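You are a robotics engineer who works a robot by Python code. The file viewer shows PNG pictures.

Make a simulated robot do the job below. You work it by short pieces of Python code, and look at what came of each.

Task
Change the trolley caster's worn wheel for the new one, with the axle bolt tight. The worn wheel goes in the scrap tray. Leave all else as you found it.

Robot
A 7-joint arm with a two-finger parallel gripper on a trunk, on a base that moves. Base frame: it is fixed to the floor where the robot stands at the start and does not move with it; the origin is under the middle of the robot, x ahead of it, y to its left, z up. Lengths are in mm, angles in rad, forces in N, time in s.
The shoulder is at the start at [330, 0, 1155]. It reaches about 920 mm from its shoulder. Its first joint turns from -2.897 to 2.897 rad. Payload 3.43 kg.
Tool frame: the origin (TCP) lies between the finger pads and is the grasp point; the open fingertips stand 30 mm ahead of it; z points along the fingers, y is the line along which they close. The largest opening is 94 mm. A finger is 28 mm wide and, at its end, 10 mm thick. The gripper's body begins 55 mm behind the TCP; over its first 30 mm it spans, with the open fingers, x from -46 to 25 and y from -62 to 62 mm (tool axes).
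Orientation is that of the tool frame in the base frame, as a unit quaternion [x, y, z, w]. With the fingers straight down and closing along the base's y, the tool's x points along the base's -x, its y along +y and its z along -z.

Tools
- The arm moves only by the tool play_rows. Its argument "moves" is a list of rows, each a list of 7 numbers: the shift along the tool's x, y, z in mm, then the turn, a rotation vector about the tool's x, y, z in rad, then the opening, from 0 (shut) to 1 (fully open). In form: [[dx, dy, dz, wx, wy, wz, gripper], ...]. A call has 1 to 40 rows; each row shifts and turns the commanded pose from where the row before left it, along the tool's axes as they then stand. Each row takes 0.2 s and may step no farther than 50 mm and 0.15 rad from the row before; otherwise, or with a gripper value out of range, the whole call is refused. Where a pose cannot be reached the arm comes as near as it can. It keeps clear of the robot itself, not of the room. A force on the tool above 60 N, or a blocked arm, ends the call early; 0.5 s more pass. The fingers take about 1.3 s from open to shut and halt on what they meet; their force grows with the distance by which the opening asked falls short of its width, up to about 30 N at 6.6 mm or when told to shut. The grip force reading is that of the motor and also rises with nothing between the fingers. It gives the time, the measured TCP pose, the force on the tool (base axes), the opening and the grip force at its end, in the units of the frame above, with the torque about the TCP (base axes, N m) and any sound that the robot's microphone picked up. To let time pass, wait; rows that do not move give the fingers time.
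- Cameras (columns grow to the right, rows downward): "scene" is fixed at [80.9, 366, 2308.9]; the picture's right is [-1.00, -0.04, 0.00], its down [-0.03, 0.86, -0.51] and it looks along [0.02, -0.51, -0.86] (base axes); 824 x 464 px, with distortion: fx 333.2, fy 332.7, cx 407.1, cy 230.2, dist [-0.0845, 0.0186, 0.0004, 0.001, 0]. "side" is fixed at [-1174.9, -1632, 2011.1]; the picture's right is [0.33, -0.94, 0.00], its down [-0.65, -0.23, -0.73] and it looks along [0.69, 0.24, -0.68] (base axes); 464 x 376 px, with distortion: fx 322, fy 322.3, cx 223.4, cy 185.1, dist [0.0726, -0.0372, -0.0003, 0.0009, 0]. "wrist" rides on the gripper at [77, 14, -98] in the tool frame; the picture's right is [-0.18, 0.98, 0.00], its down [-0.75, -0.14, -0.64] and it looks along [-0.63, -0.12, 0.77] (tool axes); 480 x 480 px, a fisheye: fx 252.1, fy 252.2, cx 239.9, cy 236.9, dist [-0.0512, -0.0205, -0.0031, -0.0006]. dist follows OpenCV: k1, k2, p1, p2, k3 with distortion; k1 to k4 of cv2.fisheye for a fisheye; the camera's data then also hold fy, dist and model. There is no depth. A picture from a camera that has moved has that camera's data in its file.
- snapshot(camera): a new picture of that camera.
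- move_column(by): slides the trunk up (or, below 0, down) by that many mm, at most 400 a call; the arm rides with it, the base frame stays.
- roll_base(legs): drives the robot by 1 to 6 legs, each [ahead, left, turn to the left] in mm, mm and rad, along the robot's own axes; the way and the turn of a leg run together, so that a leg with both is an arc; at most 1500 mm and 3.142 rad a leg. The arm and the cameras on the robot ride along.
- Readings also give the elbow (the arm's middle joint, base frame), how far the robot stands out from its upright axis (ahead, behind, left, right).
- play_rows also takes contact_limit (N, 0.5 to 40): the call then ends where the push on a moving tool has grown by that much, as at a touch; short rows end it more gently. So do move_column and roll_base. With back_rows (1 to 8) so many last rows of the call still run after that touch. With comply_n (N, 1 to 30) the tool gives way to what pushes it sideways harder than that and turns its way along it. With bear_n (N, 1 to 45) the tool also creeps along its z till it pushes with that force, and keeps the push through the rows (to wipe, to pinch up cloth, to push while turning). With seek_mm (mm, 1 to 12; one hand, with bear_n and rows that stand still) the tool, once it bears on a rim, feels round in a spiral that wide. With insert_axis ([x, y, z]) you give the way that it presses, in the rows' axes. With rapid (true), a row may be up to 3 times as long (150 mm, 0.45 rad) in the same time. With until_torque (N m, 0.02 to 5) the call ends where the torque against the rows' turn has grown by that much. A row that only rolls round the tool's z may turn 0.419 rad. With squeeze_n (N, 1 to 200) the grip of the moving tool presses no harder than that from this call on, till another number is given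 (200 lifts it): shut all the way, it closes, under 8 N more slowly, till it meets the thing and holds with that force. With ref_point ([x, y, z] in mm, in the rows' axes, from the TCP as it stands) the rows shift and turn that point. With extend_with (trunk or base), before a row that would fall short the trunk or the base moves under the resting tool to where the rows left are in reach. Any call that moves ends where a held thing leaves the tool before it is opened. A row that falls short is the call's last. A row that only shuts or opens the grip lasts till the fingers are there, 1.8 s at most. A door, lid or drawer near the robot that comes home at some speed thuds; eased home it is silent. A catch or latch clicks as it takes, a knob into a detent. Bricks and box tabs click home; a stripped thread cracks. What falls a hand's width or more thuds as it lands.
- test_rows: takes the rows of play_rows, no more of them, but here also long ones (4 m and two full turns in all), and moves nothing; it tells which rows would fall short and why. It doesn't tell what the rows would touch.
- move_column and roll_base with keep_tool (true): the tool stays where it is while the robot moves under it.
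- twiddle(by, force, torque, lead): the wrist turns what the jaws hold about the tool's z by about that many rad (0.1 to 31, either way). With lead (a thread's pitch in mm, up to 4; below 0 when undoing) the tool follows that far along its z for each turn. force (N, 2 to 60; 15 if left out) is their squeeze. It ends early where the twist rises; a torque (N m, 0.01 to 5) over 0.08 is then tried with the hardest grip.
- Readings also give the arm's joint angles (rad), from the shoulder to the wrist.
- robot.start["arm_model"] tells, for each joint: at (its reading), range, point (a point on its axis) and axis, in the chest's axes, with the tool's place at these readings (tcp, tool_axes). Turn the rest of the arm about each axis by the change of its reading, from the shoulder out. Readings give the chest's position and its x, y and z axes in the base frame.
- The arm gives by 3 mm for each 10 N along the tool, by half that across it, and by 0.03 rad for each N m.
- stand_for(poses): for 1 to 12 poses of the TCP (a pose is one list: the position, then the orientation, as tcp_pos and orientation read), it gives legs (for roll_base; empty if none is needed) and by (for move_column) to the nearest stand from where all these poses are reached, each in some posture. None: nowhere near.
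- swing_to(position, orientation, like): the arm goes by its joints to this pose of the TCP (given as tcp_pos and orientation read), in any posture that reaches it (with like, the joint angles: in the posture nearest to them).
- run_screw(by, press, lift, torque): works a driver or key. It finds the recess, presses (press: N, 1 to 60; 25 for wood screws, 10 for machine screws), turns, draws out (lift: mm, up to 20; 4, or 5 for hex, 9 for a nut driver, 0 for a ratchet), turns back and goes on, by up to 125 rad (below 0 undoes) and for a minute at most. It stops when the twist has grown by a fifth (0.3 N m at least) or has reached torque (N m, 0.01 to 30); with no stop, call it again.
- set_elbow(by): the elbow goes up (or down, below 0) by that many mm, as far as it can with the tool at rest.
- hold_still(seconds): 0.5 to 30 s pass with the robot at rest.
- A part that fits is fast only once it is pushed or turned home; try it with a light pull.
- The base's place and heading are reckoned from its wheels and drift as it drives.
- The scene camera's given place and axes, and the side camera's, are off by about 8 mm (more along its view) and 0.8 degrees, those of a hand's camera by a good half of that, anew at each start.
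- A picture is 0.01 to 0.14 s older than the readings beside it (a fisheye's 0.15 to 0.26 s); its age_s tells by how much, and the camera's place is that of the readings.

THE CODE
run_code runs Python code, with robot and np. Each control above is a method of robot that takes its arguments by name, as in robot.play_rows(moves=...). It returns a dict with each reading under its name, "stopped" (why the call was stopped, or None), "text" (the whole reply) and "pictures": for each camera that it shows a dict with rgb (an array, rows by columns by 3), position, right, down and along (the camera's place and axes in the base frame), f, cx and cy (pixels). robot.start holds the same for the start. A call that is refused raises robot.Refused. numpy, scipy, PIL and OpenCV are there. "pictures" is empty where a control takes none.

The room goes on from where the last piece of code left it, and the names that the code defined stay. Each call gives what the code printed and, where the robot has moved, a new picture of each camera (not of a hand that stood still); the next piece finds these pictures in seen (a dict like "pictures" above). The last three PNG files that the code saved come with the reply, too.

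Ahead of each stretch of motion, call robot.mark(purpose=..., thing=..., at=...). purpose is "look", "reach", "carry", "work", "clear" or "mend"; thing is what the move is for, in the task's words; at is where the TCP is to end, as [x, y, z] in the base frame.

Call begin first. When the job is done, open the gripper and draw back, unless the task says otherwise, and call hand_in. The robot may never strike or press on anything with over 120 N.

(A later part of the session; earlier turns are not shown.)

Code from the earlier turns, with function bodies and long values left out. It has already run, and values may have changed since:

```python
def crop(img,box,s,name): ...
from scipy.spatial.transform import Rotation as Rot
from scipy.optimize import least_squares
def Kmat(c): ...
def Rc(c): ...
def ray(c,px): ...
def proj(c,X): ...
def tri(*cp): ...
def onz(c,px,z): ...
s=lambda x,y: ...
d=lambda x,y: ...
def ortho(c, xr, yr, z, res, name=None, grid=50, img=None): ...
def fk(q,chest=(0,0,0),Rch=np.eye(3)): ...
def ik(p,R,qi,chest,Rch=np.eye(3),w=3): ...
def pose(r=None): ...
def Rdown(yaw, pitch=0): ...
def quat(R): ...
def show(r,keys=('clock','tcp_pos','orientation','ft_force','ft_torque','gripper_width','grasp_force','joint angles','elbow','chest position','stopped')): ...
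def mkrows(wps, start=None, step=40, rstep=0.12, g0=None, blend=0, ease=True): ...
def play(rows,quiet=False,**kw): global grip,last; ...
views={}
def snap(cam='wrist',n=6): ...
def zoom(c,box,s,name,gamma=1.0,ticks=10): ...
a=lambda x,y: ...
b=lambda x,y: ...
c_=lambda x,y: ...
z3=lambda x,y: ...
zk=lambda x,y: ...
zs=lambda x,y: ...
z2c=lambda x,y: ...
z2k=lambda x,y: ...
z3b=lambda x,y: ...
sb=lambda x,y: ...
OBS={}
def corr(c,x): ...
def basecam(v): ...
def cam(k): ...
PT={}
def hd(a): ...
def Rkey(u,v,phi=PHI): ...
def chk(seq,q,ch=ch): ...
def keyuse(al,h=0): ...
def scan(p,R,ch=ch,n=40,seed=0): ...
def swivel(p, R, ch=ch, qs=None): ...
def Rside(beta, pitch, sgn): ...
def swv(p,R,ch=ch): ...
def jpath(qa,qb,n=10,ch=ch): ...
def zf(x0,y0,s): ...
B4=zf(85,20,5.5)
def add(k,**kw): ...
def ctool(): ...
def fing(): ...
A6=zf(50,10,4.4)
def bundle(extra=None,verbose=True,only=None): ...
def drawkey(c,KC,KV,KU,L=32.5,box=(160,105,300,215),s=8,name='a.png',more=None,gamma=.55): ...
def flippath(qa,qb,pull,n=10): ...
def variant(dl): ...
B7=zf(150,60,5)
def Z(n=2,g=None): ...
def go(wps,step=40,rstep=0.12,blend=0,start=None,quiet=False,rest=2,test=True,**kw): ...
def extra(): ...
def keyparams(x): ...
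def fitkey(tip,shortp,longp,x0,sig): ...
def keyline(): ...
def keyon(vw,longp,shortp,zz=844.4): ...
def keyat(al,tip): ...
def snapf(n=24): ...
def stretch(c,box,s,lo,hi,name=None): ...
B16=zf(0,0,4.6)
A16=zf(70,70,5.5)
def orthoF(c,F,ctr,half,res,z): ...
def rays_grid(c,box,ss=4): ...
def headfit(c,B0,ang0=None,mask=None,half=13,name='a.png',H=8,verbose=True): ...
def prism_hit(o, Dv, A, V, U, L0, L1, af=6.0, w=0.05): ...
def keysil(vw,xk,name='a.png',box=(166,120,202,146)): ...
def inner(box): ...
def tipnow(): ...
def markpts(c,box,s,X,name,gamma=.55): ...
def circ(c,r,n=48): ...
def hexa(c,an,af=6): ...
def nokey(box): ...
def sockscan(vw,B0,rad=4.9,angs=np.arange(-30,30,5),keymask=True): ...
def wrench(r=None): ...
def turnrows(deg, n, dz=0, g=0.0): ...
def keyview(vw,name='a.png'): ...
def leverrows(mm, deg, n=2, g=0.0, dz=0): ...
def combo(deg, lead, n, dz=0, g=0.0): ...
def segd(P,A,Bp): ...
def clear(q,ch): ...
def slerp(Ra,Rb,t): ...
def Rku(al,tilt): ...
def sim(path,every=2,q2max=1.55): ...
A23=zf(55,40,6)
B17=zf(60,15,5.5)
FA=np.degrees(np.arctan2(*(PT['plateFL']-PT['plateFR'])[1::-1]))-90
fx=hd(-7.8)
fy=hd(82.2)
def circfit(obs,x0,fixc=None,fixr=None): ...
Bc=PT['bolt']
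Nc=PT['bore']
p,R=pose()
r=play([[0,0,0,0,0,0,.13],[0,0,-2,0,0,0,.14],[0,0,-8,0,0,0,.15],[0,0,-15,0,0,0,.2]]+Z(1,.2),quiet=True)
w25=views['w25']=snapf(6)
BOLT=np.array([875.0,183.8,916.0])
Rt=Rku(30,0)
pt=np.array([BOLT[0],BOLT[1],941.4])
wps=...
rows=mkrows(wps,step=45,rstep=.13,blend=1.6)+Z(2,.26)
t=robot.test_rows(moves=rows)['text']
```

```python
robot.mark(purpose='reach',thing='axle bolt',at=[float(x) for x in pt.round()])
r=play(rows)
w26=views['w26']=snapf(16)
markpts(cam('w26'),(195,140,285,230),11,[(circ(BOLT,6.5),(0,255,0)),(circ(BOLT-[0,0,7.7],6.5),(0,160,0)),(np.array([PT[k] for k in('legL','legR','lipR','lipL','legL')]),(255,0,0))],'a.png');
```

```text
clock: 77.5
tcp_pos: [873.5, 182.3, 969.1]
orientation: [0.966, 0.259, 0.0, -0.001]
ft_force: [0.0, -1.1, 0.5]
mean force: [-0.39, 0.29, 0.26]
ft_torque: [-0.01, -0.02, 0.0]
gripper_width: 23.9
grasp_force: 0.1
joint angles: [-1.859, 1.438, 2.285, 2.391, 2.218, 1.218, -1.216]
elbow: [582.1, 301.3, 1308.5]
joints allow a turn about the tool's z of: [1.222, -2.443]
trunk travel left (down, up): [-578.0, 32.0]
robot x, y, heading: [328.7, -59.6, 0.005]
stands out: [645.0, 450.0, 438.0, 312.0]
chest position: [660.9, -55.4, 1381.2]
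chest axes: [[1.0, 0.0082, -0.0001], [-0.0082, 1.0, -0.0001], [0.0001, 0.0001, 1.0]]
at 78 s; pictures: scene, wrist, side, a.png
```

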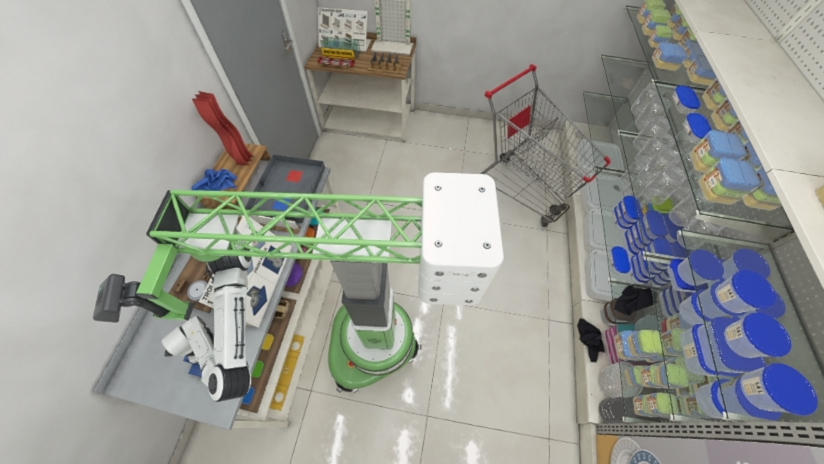

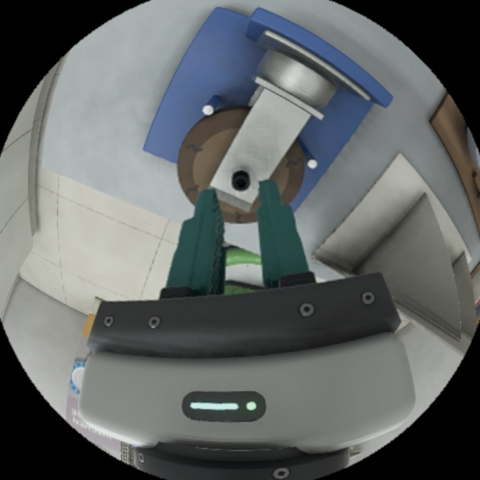

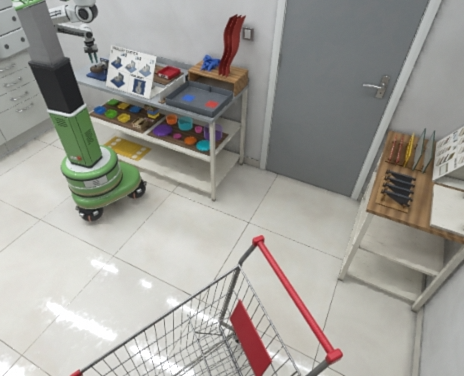

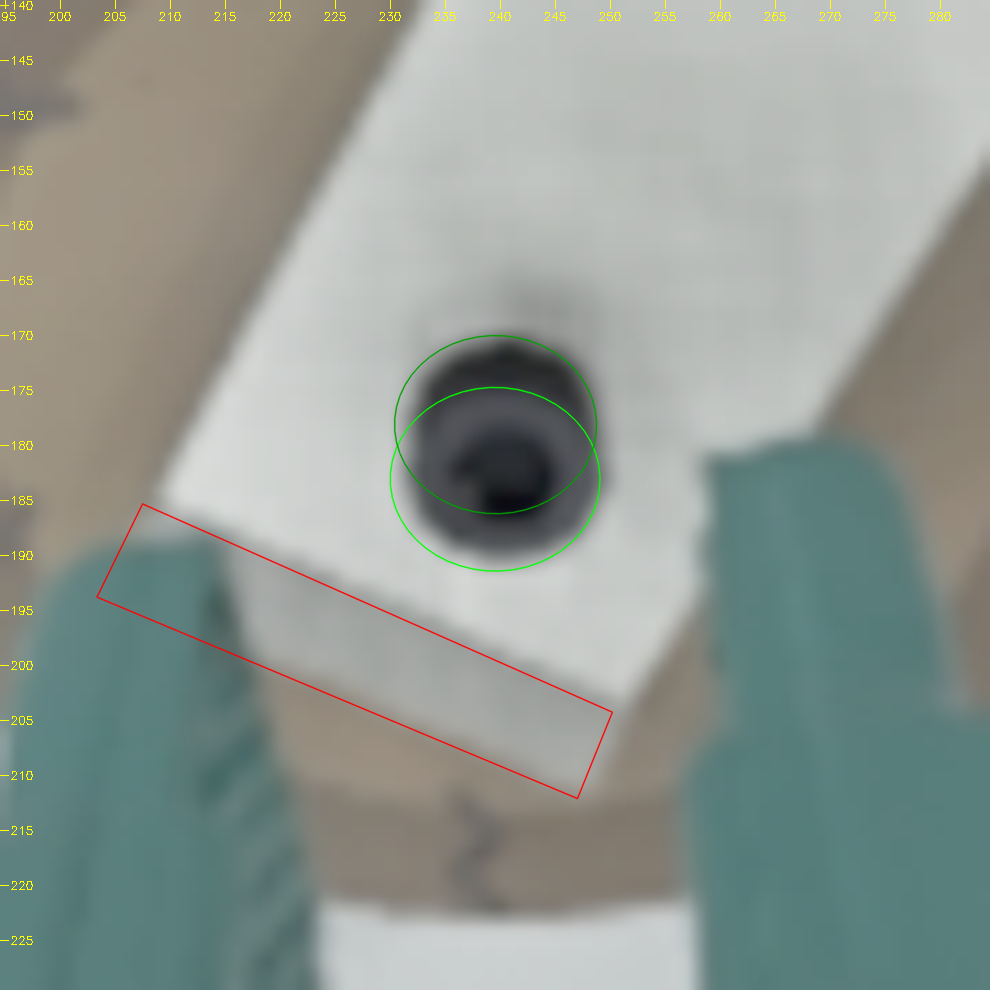

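```python
BOLT=np.array([875.2,183.5,916.0]);pt=np.array([BOLT[0],BOLT[1],941.5])
r=go([(pt,Rt,0.225)],step=8,rest=1,quiet=True);print(r['tcp_pos'],r['ft_force'],r['gripper_width'])
err=pose()[0]-pt;print(err)
if np.linalg.norm(r['ft_force'])<4 and np.abs(err).max()<1.5:
    robot.mark(purpose='work',thing='axle bolt (spin it out)',at=[875,184,948])
    last=robot.twiddle(by=-25,force=15,lead=-1.25);show(last)
    w27=views['w27']=snapf(8);zoom(w27,(175,130,305,260),7.5,'a.png',gamma=.6)
```

```text
[875.8, 184.1, 939.8] [-0.4, 0.0, -0.1] 21.0
[ 0.6  0.6 -1.7]
at 79 s; pictures: scene, wrist, side
```

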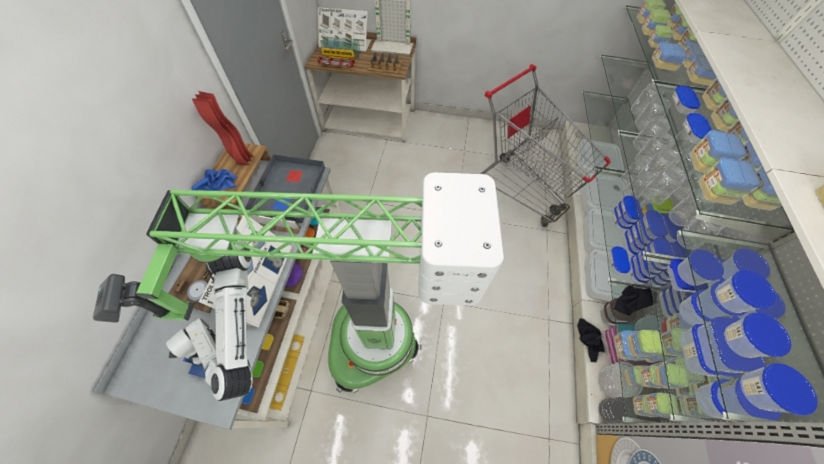

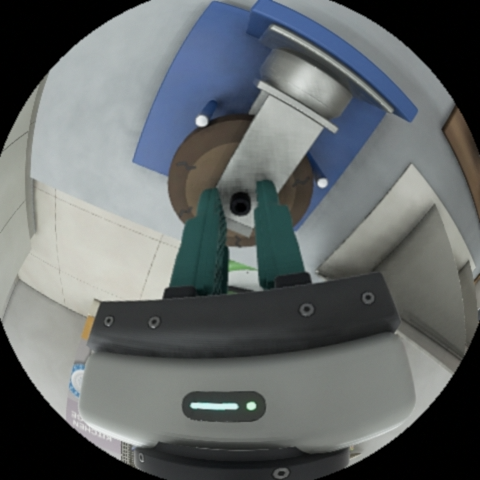

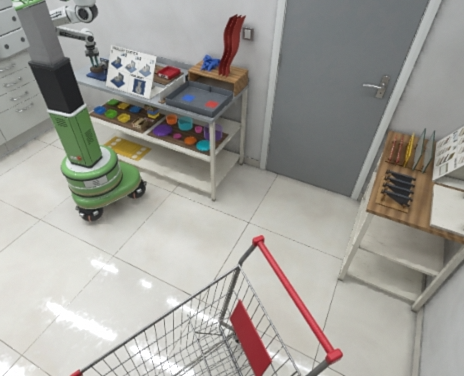

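```python
robot.mark(purpose='work',thing='axle bolt (spin it out)',at=[875,184,948])
p,R=pose();dl=R.T@np.array([-.5,-.5,2.0])
r=play([[float(x) for x in np.r_[dl,0,0,0,.17]]]+Z(1,.17),quiet=True);print(r['tcp_pos'],r['ft_force'],r['gripper_width'])
last=robot.twiddle(by=-25,force=15,lead=-1.25);show(last)
w27=views['w27']=snapf(8);zoom(w27,(175,130,305,260),7.5,'a.png',gamma=.6);
```

```text
[874.8, 182.3, 942.1] [0.9, -0.5, -0.1] 16.1
clock: 128.8
tcp_pos: [874.1, 185.3, 946.7]
orientation: [0.164, 0.987, -0.001, -0.002]
ft_force: [0.6, -0.3, -0.2]
ft_torque: [-0.01, -0.02, 0.02]
gripper_width: 0.0
grasp_force: 23.8
joint angles: [-2.208, 0.778, 2.072, 2.309, 2.454, 1.806, -3.011]
elbow: [538.8, 161.8, 1105.1]
trunk travel left (down, up): [-577.0, 33.0]
robot x, y, heading: [328.7, -59.6, 0.005]
stands out: [596.0, 450.0, 317.0, 312.0]
chest position: [661.0, -54.3, 1382.3]
chest axes: [[1.0, 0.0082, -0.0001], [-0.0082, 1.0, -0.0001], [0.0001, 0.0001, 1.0]]
fingers rolled: -10.647
strokes: 6
stopped: the grip shut on nothing
STOPPED the grip shut on nothing
at 129 s; pictures: scene, wrist, side, a.png
```

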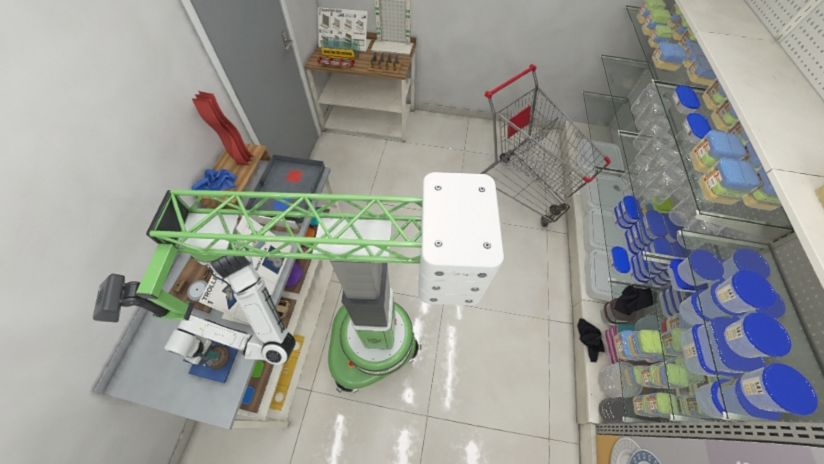

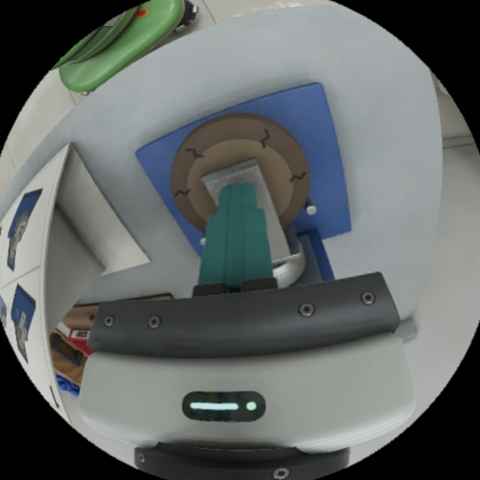

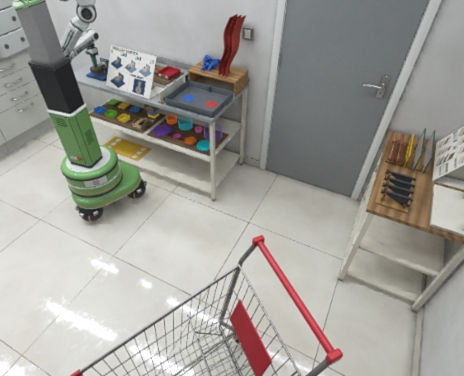

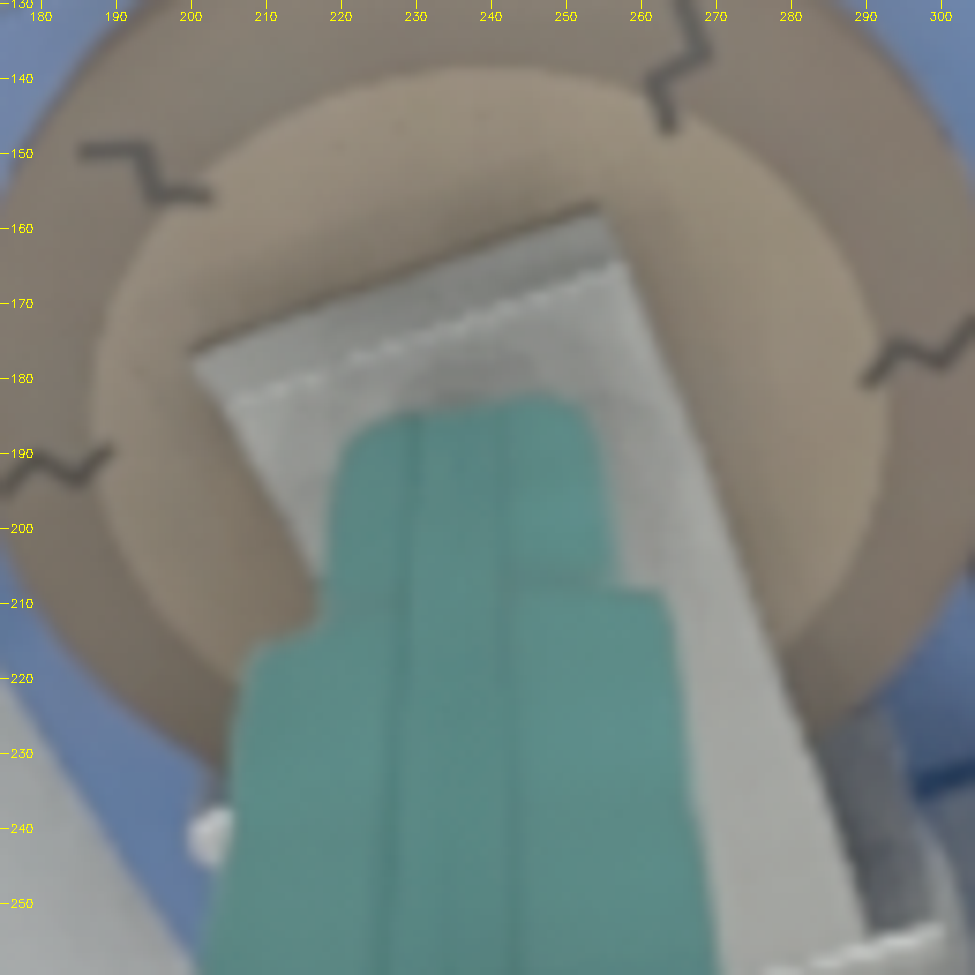

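```python
robot.mark(purpose='mend',thing='axle bolt (grip its head again)',at=[875,184,942])
r=play([[0,0,0,0,0,0,.26]]+Z(2,.26))
w28=views['w28']=snapf(16)
markpts(cam('w28'),(205,160,275,230),14,[(circ(BOLT,6.5),(0,255,0)),(circ(BOLT-[0,0,7.7],6.5),(0,160,0)),(np.array([PT[k] for k in('legL','legR','lipR','lipL','legL')]),(255,0,0))],'a.png');
```

```text
clock: 130.2
tcp_pos: [874.2, 185.4, 946.4]
orientation: [0.164, 0.987, -0.001, -0.002]
ft_force: [-0.8, 0.0, -0.1]
mean force: [-0.09, -0.13, 0.02]
ft_torque: [0.0, 0.01, 0.0]
gripper_width: 24.0
grasp_force: 0.1
joint angles: [-2.208, 0.778, 2.072, 2.309, 2.454, 1.806, -3.011]
elbow: [538.8, 161.8, 1105.1]
joints allow a turn about the tool's z of: [3.665, -0.175]
trunk travel left (down, up): [-577.0, 33.0]
robot x, y, heading: [328.7, -59.6, 0.005]
stands out: [596.0, 450.0, 317.0, 312.0]
chest position: [661.0, -54.3, 1382.3]
chest axes: [[1.0, 0.0082, -0.0001], [-0.0082, 1.0, -0.0001], [0.0001, 0.0001, 1.0]]
at 130 s; pictures: scene, wrist, side, a.png
```

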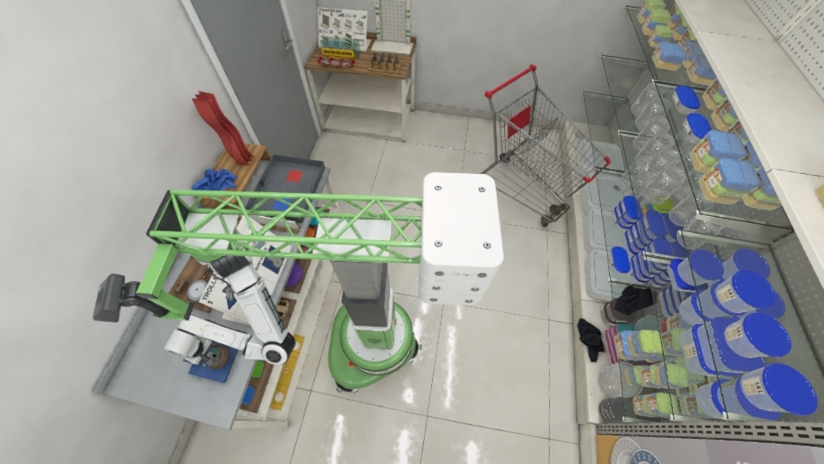

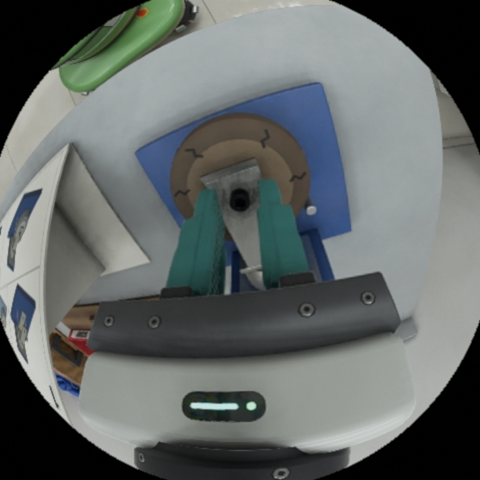

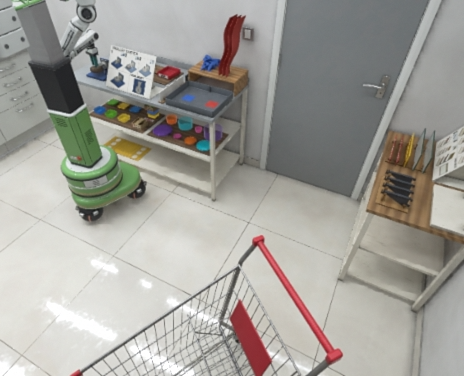

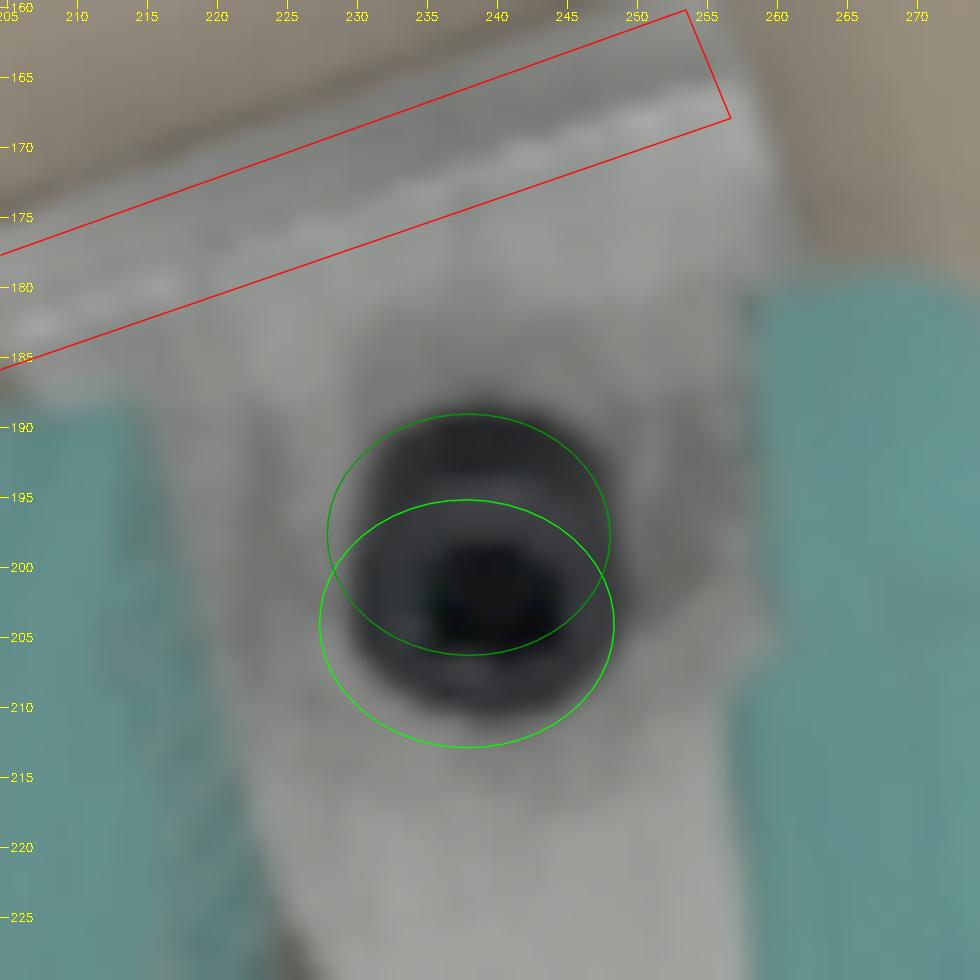

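```python
zoom(w26,(135,0,395,240),4,'a.png',gamma=.7)
zoom(w28,(125,70,365,270),4.4,'b.png',gamma=.7)
zoom(w26,(195,95,325,225),8,'c.png',gamma=.7);
```

```text
at 130 s; pictures: a.png, b.png, c.png
```

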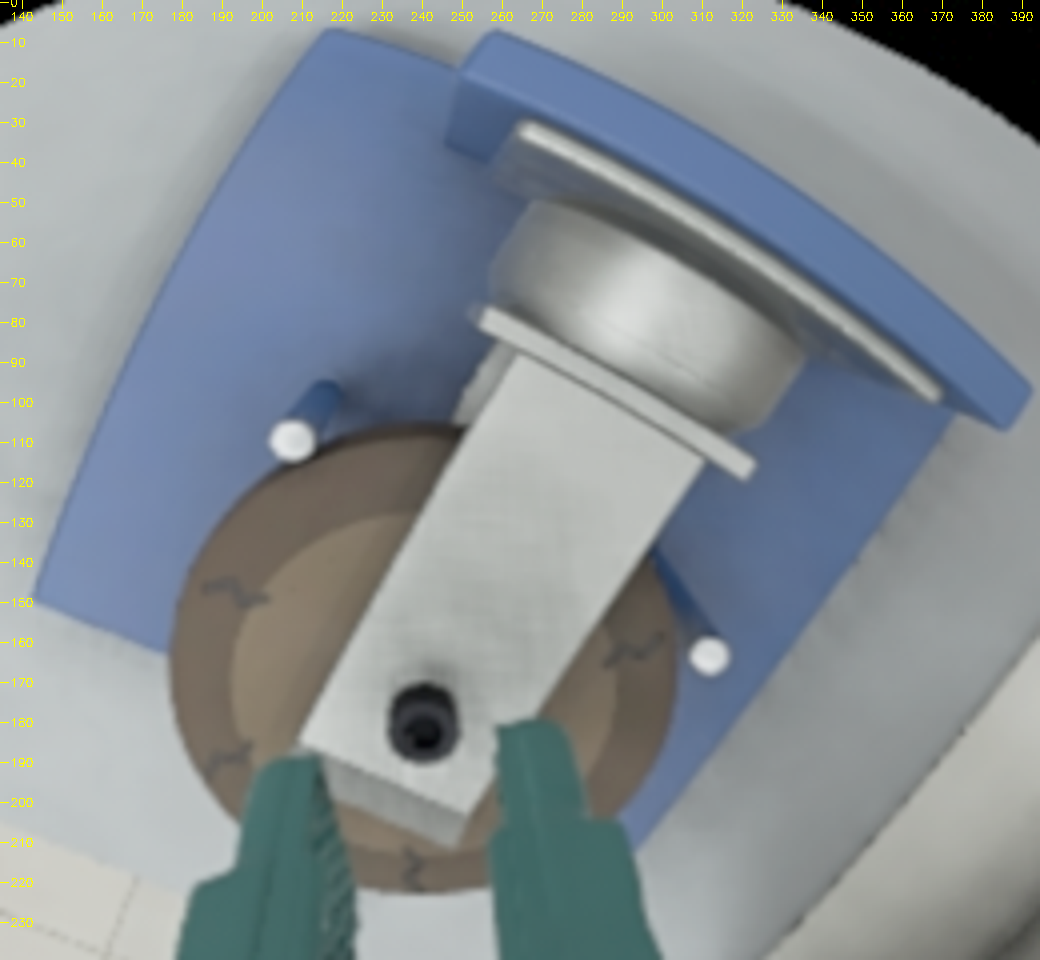

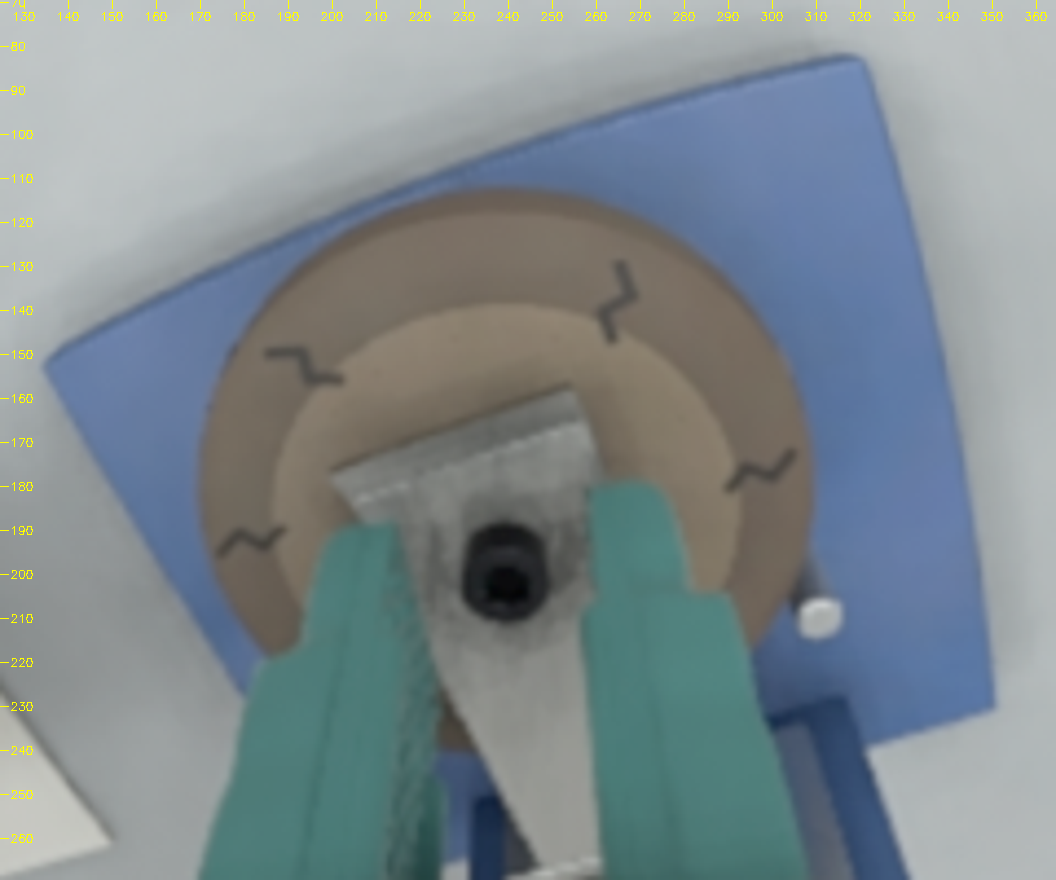

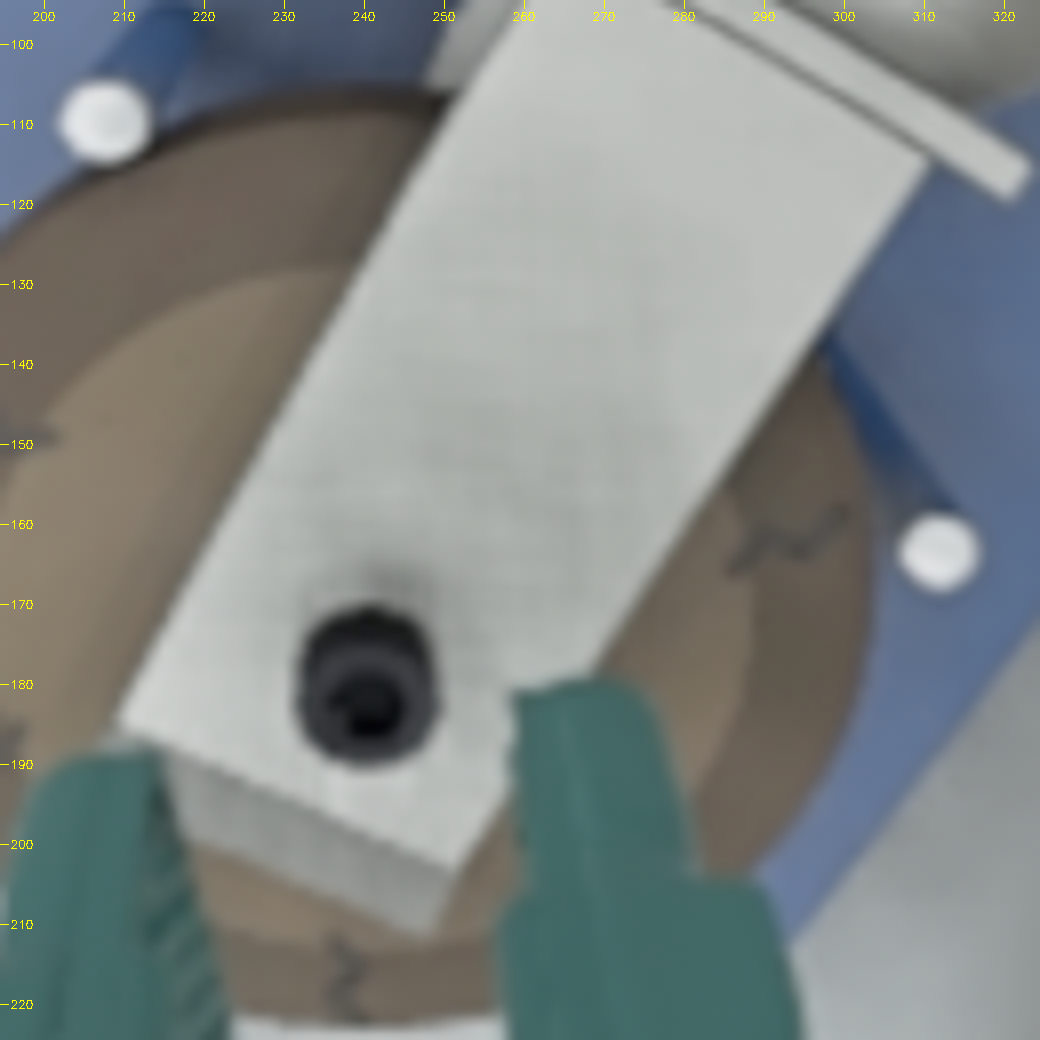

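```python
A26=zf(135,0,4);B28=zf(125,70,4.4);C26=zf(195,95,8)
add('pinL',w26=C26(105,123),w28=B28(820,618));add('pinR',w26=C26(939,552));add('legL',w26=C26(116,719),w28=B28(587,417));add('legR',w26=C26(458,872),w28=B28(355,502));add('lipR',w26=C26(431,937),w28=B28(330,471));add('lipL',w28=B28(572,381))
add('bolt',w26=C26(367,704));add('plateFL',w26=A26(33,600),w28=B28(864,54));add('plateFR',w28=B28(43,368));add('plateBL',w26=A26(326,28),w28=B28(997,708));add('upL',w26=A26(495,29));add('upR',w26=A26(1034,390));add('foot',w28=B28(113,846));add('crown',w26=A26(478,322))
bundle(extra,only=['bolt','pinL','pinR','legL','legR','lipL','lipR','crown','crownB','hole','bore','plateFL','plateFR','plateBL','foot','r2a','boardFL','upL','upR'])
c=cam('w28');o,dd=ray(c,(239.5,202.4));Bq=PT['bolt'];t=(Bq[:2]-o[:2])@dd[:2]/(dd[:2]@dd[:2]);print('head now',o+t*dd)
print(fing.P)
```

```text
he [-0.475 -0.955 -3.956] [-0.012  0.325 -0.272] cost 76.57896557355471
w1 [ 1.9  0.2 -0.6] [-0.12  0.08  0.22]
w10 [-0.1 -0.1  0.1] [0.01 0.01 0.04]
w16 [0.3 0.2 0.2] [-0.06  0.02  0.06]
w17 [-0.   0.1 -0.2] [ 0.01 -0.01 -0.02]
w2 [ 0.1 -0.3 -0.3] [0.06 0.   0.13]
w23 [-0.4  0.  -0.1] [ 0.02  0.03 -0.03]
w26 [-0.2  0.6  0.1] [ 0.06  0.02 -0.09]
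w28 [ 0.3 -0.9  0.1] [-0.07 -0.03 -0.04]
w3 [0.4 1.9 0.1] [-0.12  0.42  0.68]
w4 [-0.3 -1.2  0.8] [0.09 0.04 0.02]
w6 [-0.4  0.2  0.1] [0.06 0.12 0.01]
w7 [-0.2 -1.   1.3] [-0.26  0.21  0.08]
w8 [ 0.4  0.1 -0.2] [ 0.01 -0.08 -0.03]
bolt [874.4 184.1 915.3] {'w2': 0.4, 'w1': 0.3, 'S': 0.3, 'D': 0.3, 'w4': 0.4, 'w6': 0.3, 'w16': 0.1, 'w23': 0.3, 'w17': 0.2, 'w26': 0.0}
pinR [901.7 137.6 899.8] {'w2': 0.6, 'S': 0.1, 'w4': 0.4, 'w6': 0.4, 'w16': 0.4, 'w17': 0.4, 'w26': 0.3}
pinL [913.5 221.3 900.4] {'w2': 0.1, 'w1': 0.6, 'S': 0.3, 'w16': 0.4, 'w23': 0.3, 'w17': 0.1, 'w26': 0.3, 'w28': 0.3}
legR [856.6 168.8 907.7] {'w2': 0.9, 'w1': 0.7, 'S': 0.5, 'w16': 0.1, 'w23': 0.2, 'w17': 0.2, 'w26': 0.3, 'w28': 0.5}
legL [861.5 203.8 907.5] {'w2': 0.2, 'w1': 0.2, 'S': 0.2, 'w16': 0.2, 'w23': 0.4, 'w17': 0.4, 'w26': 0.3, 'w28': 0.2}
plateFR [819.8 101.8 838.6] {'w2': 0.5, 'w1': 0.2, 'S': 0.3, 'w4': 0.2, 'w28': 0.4}
plateFL [842.9 277.9 838.3] {'w2': 0.0, 'w1': 0.3, 'S': 0.1, 'D': 0.5, 'w16': 0.2, 'w26': 0.2, 'w28': 0.4}
plateBL [1008.7  254.9  838.5] {'w2': 0.4, 'w1': 0.1, 'S': 0.4, 'w4': 0.2, 'w6': 0.2, 'w26': 0.5, 'w28': 0.2}
upR [979.2 120.1 928.5] {'w2': 0.5, 'w1': 0.7, 'S': 0.3, 'w4': 0.2, 'w6': 0.7, 'w26': 0.3}
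upL [992.3 216.5 928.7] {'w2': 0.4, 'w1': 0.2, 'S': 0.2, 'w4': 0.3, 'w6': 0.5, 'w26': 0.2}
boardFL [1255.4  -62.4  827.8] {'w3': 0.3, 'S': 0.4, 'w4': 0.7, 'w7': 0.1, 'w10': 0.0, 'w8': 0.2}
bore [1069.7 -101.1  886.6] {'w3': 0.1, 'S': 0.3, 'w4': 0.1, 'w6': 0.3, 'w7': 0.2, 'w16': 0.2}
hole [1192.8 -125.3  858.7] {'w3': 0.3, 'S': 0.2, 'w4': 0.1, 'w6': 0.2, 'w7': 0.2, 'w10': 0.1, 'w8': 0.1}
foot [946.    6.5 824.3] {'w3': 0.3, 'S': 0.7, 'w4': 0.3, 'w6': 0.1, 'w16': 0.1, 'w28': 0.3}
r2a [1083.5 -176.2  841.5] {'w3': 0.2, 'w4': 0.4, 'w6': 0.3, 'w7': 0.4}
lipL [854.9 204.8 910. ] {'w23': 0.1, 'w17': 0.3, 'w16': 0.4, 'w2': 0.7, 'w28': 0.4}
lipR [850.2 169.1 909.8] {'w23': 0.4, 'w17': 0.3, 'w16': 0.2, 'w2': 0.1, 'w26': 0.2, 'w28': 0.4}
crown [943.7 200.1 906.7] {'w23': 0.3, 'w17': 0.1, 'w16': 0.6, 'w26': 0.3}
crownB [943.6 198.7 867.2] {'w23': 0.2, 'w17': 0.3, 'w16': 0.2}
head now [874.359 183.973 917.907]
[[ 12.583 -48.365  30.   ]
 [-14.708 -48.586  30.   ]
 [ 11.92   48.031  30.   ]
 [-15.342  47.724  30.   ]
 [ 12.194 -14.816  30.   ]
 [ 12.915  13.822  30.   ]]
at 130 s; pictures: none, as the robot has not moved
```

```python
BXY=np.array([874.6,183.8,0.])
def alnow(): R=pose()[1];return np.degrees(np.arctan2(R[1,0],R[0,0]))
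def spinrows(al1,z1,g,xy=None,dmax=22,al0=None,g_first=None):
    # roll about the upright tool axis to heading al1, ending at height z1 over the bolt
    p,R=pose();al0=alnow() if al0 is None else al0;xy=BXY if xy is None else xy
    n=max(2,int(np.ceil(abs(al1-al0)/dmax)));tgt=np.array([xy[0],xy[1],z1]);rows=[]
    R0=Rku(al0,0);tilt=Rot.from_matrix(R.T@R0).as_rotvec();d_=tgt-p
    rows.append([float(x) for x in np.r_[R.T@d_*1.0,tilt,g]])
    rows+=[[0,0,0,0,0,float(-np.radians(al1-al0)/n),g]]*n
    return rows
def brief(r=None):
    r=r or last;print(f"t {r['clock']} tcp {r['tcp_pos']} al {alnow():.0f} F {r.get('mean force',r['ft_force'])} T {r['ft_torque']} w {r['gripper_width']} g {r['grasp_force']} q {np.round(r['joint angles'],2)} elb z {r['elbow'][2]}",r['stopped'] or '',[l for l in r['text'].split('\n') if l.startswith('heard')])
robot.mark(purpose='work',thing='axle bolt (spin it out)',at=[875,184,948])
rows=spinrows(-30,942.3,.23,al0=161.1);print(robot.test_rows(moves=rows)['text'])
r=play(rows+Z(1,.23),quiet=True);brief()
w29=views['w29']=snapf(12)
c=cam('w29');Bn=np.array([874.4,184.1,917.5])
markpts(c,(205,160,275,230),14,[(circ(Bn,6.5),(0,255,0)),(circ(Bn-[0,0,8],6.5),(0,160,0))],'a.png');
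```

```text
every row is in reach
t 132.7 tcp [874.9, 183.5, 943.8] al -30 F [-0.7, -0.7, 0.7] T [0.0, 0.01, -0.01] w 22.0 g 0.1 q [-1.77  1.49  2.39  2.33  2.26  1.08 -0.24] elb z 1323.7  []
at 133 s; pictures: scene, wrist, side, a.png
```

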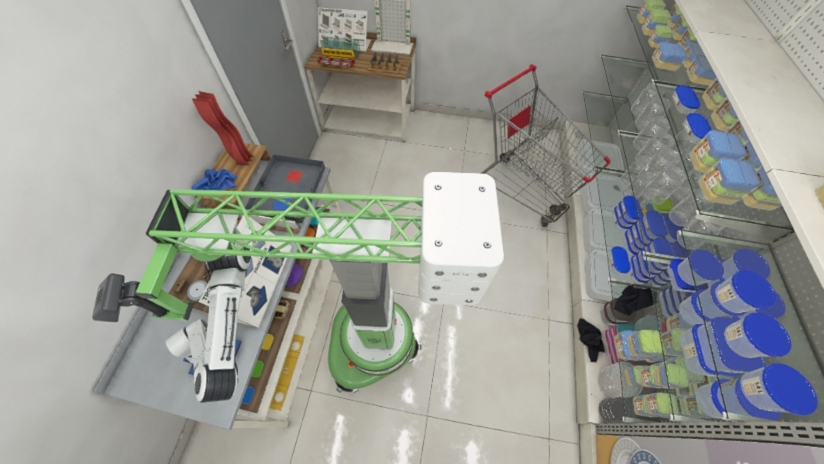

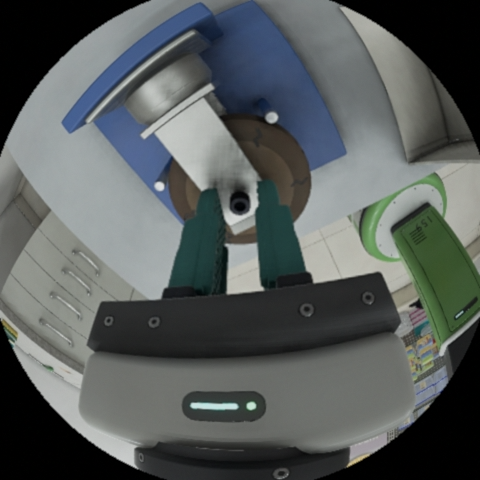

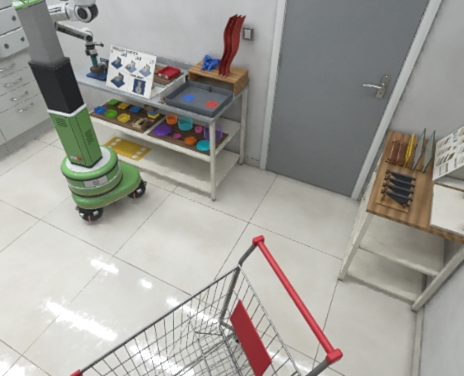

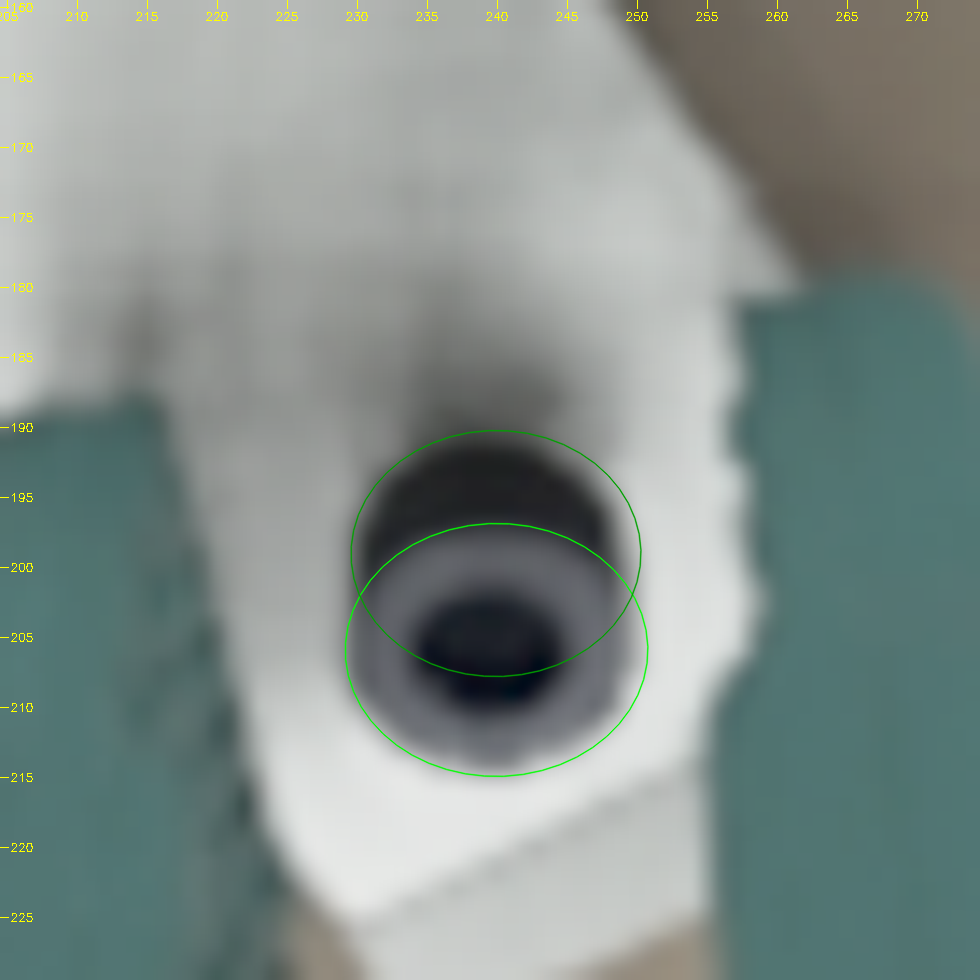

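```python
HEADZ=917.5;TURNED=10.65+0.95
def stroke(deg,dz,n=None,pre=None):
    n=n or int(np.ceil(abs(deg)/22))
    rows=(pre or [])+[[0,0,0,0,0,0,0.0]]+[[0,0,float(-dz/n),0,0,float(-np.radians(deg)/n),0.0]]*n+Z(2,0.0)
    return play(rows,quiet=True,squeeze_n=20)
r=stroke(150,0.52+1.2,pre=[[0,0,2.2,0,0,0,.18]]);brief()
HEADZ+=.52;TURNED+=2.62
```

```text
t 135.4 tcp [876.2, 184.0, 942.5] al 120 F [-0.43, 4.83, -1.22] T [0.08, 0.04, 0.01] w 10.9 g 16.6 q [-2.16  0.88  2.11  2.31  2.42  1.71 -2.37] elb z 1130.0  []
at 135 s; pictures: scene, wrist, side
```

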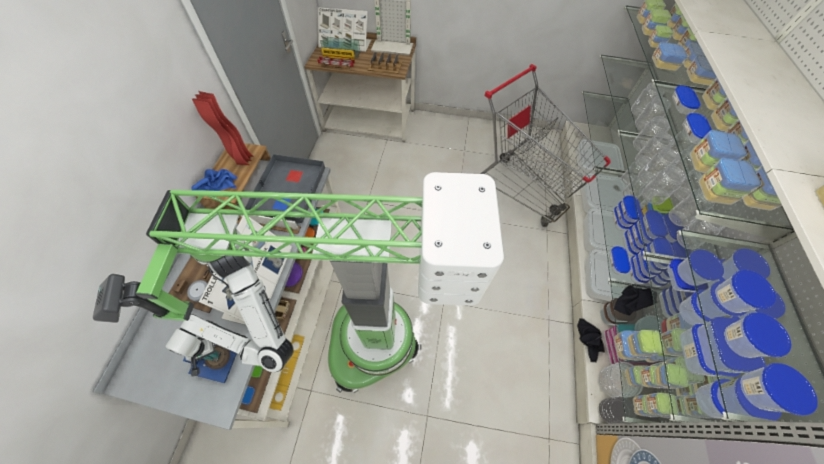

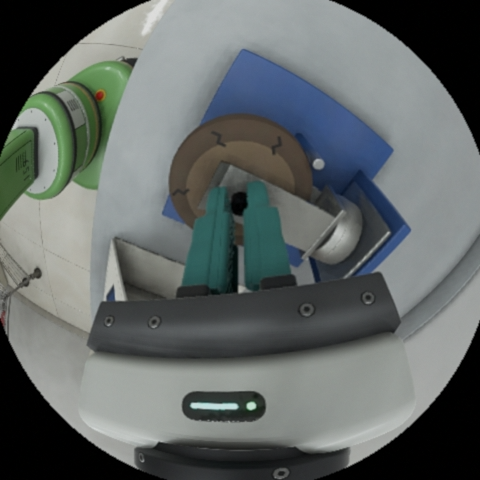

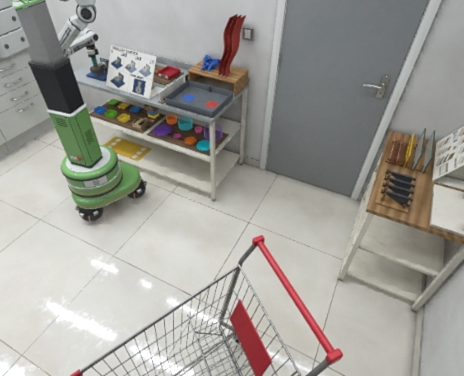

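```python
def windback(deg,dxyz,g=.215):
    p,R=pose();n=int(np.ceil(abs(deg)/23))
    rows=[[0,0,0,0,0,0,g]];Rr=R
    for i in range(n):
        rows.append([float(x) for x in np.r_[Rr.T@np.array(dxyz)/n,0,0,np.radians(deg)/n,g]]);Rr=Rr@Rot.from_rotvec([0,0,np.radians(deg)/n]).as_matrix()
    return play(rows,quiet=True)
pre=1.2
for i in range(4):
    r=windback(150,[0,0,-pre]);p0=pose()[0];print('  back',p0,r['ft_force'],r['gripper_width'],r['stopped'])
    if r['stopped']: break
    pre=3.0
    r=stroke(150,0.52+pre);brief();HEADZ+=.52;TURNED+=2.62
    if r['stopped'] or r['mean force'][2]>-1.8 or r['gripper_width']<8: break
w30=views['w30']=snapf(8);zoom(w30,(185,150,295,250),9,'a.png',gamma=.55);print(HEADZ,TURNED)
```

```text
back [874.9 182.8 940.7] [-0.1, -0.4, 0.6] 19.7 None
t 140.9 tcp [876.1, 181.5, 943.8] al 120 F [3.83, 3.63, -2.73] T [0.07, -0.1, 0.01] w 10.9 g 17.2 q [-2.16  0.88  2.12  2.32  2.42  1.7  -2.39] elb z 1129.5  []
  back [875.7 180.7 943. ] [0.9, 0.1, 0.2] 19.8 None
t 146.6 tcp [875.4, 183.1, 944.1] al 120 F [0.73, 0.72, -2.8] T [0.01, -0.06, 0.02] w 10.5 g 16.8 q [-2.15  0.89  2.11  2.32  2.4   1.7  -2.39] elb z 1134.7  []
  back [875.2 183.7 942.9] [-0.4, -0.1, 0.5] 19.7 None
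t 152.2 tcp [874.6, 183.5, 944.7] al 121 F [2.77, 1.0, -2.27] T [0.04, -0.07, 0.0] w 10.4 g 17.7 q [-2.17  0.86  2.1   2.32  2.42  1.72 -2.37] elb z 1127.4  []
  back [874.4 182.9 943.4] [-0.5, 0.2, 0.6] 20.1 None
t 157.5 tcp [876.2, 182.2, 946.6] al 121 F [2.83, 2.47, -5.36] T [0.03, -0.07, -0.02] w 10.8 g 17.2 q [-2.17  0.86  2.1   2.32  2.42  1.73 -2.38] elb z 1126.3  []
920.0999999999999 24.700000000000003
at 158 s; pictures: scene, wrist, side, a.png
```

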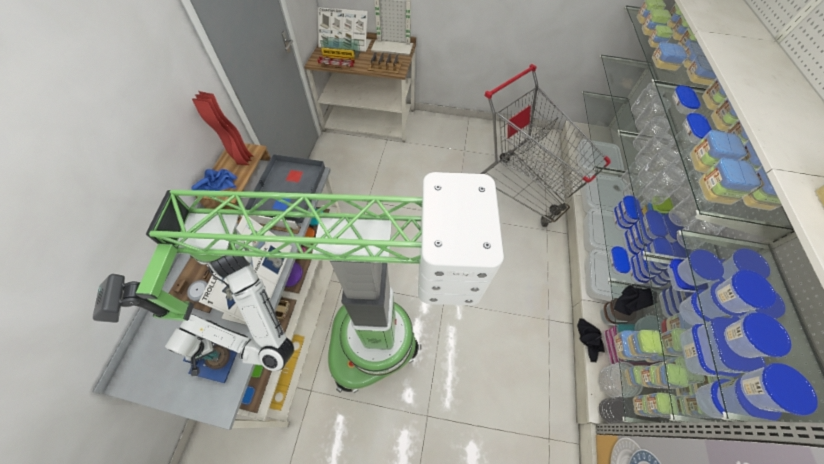

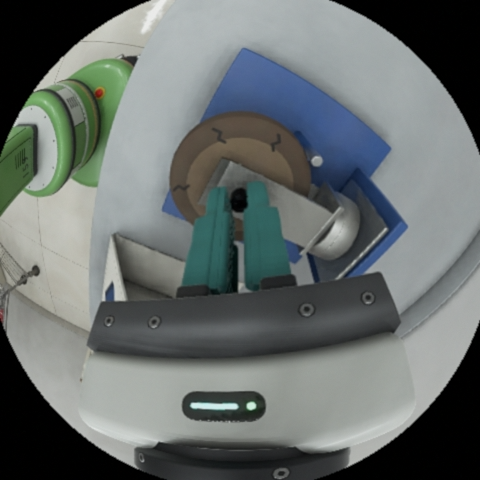

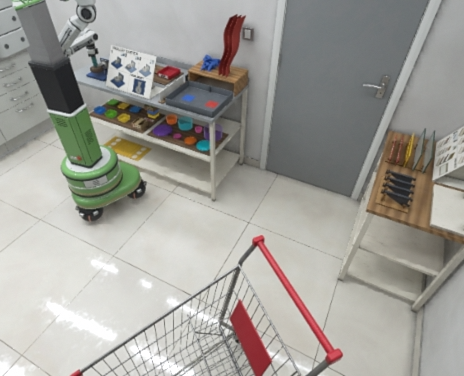

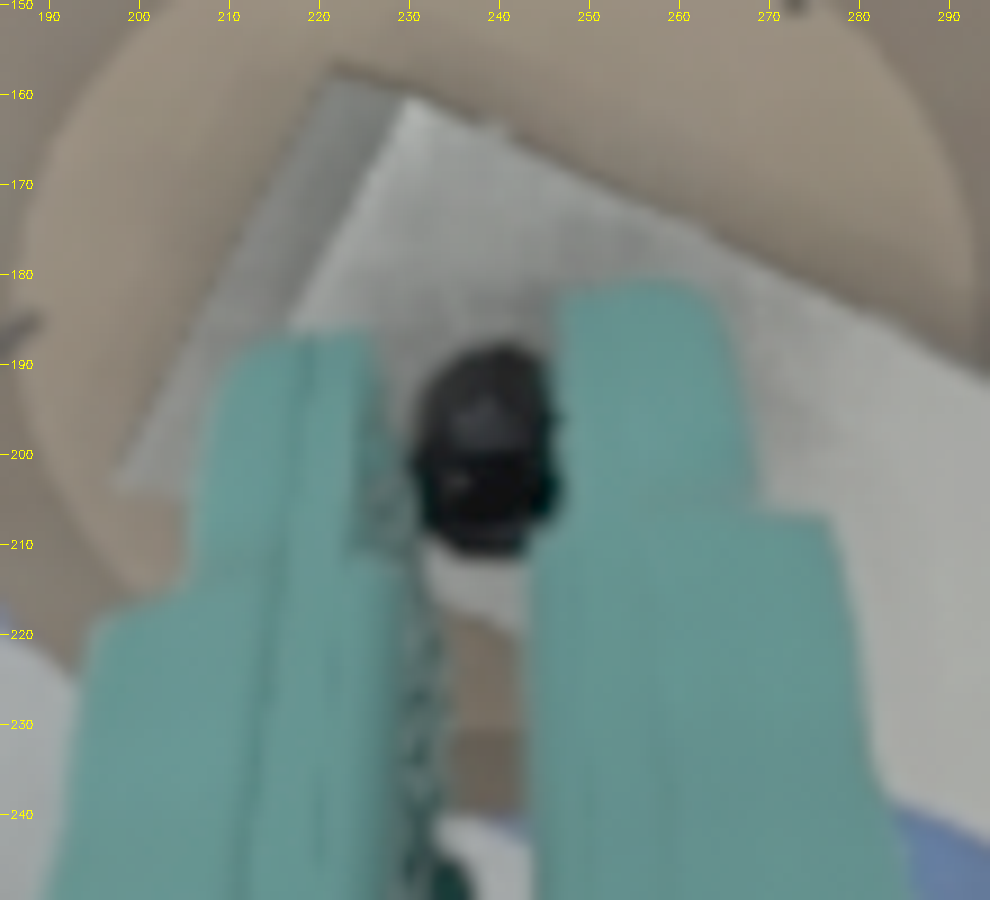

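```python
def headz(vw,px):
    c=cam(vw);o,dd=ray(c,px);Bq=np.array([874.4,184.1]);t=(Bq-o[:2])@dd[:2]/(dd[:2]@dd[:2]);return o+t*dd
c=cam('w30')
for z in (917,919,921,923): print(z,proj(c,[874.4,184.1,z]),proj(c,circ([874.4,184.1,z],6.2))[:,1].max(),proj(c,circ([874.4,184.1,z-8],6.2))[:,1].min())
markpts(c,(205,150,275,230),12,[(circ([874.4,184.1,920.1],6.2),(0,255,0)),(circ([874.4,184.1,912.1],6.2),(0,160,0)),(np.array([PT[k] for k in('legL','legR','lipR','lipL','legL')]),(255,0,0))],'a.png',gamma=.45);
```

```text
917 [237.822 200.208] 208.70838076179015 185.05311417471145
919 [237.82  201.947] 210.50430610655224 186.57411265309372
921 [237.819 203.726] 212.33965602386266 188.13063842160938
923 [237.817 205.546] 214.21550909012296 189.72380395738963
at 158 s; pictures: a.png
```

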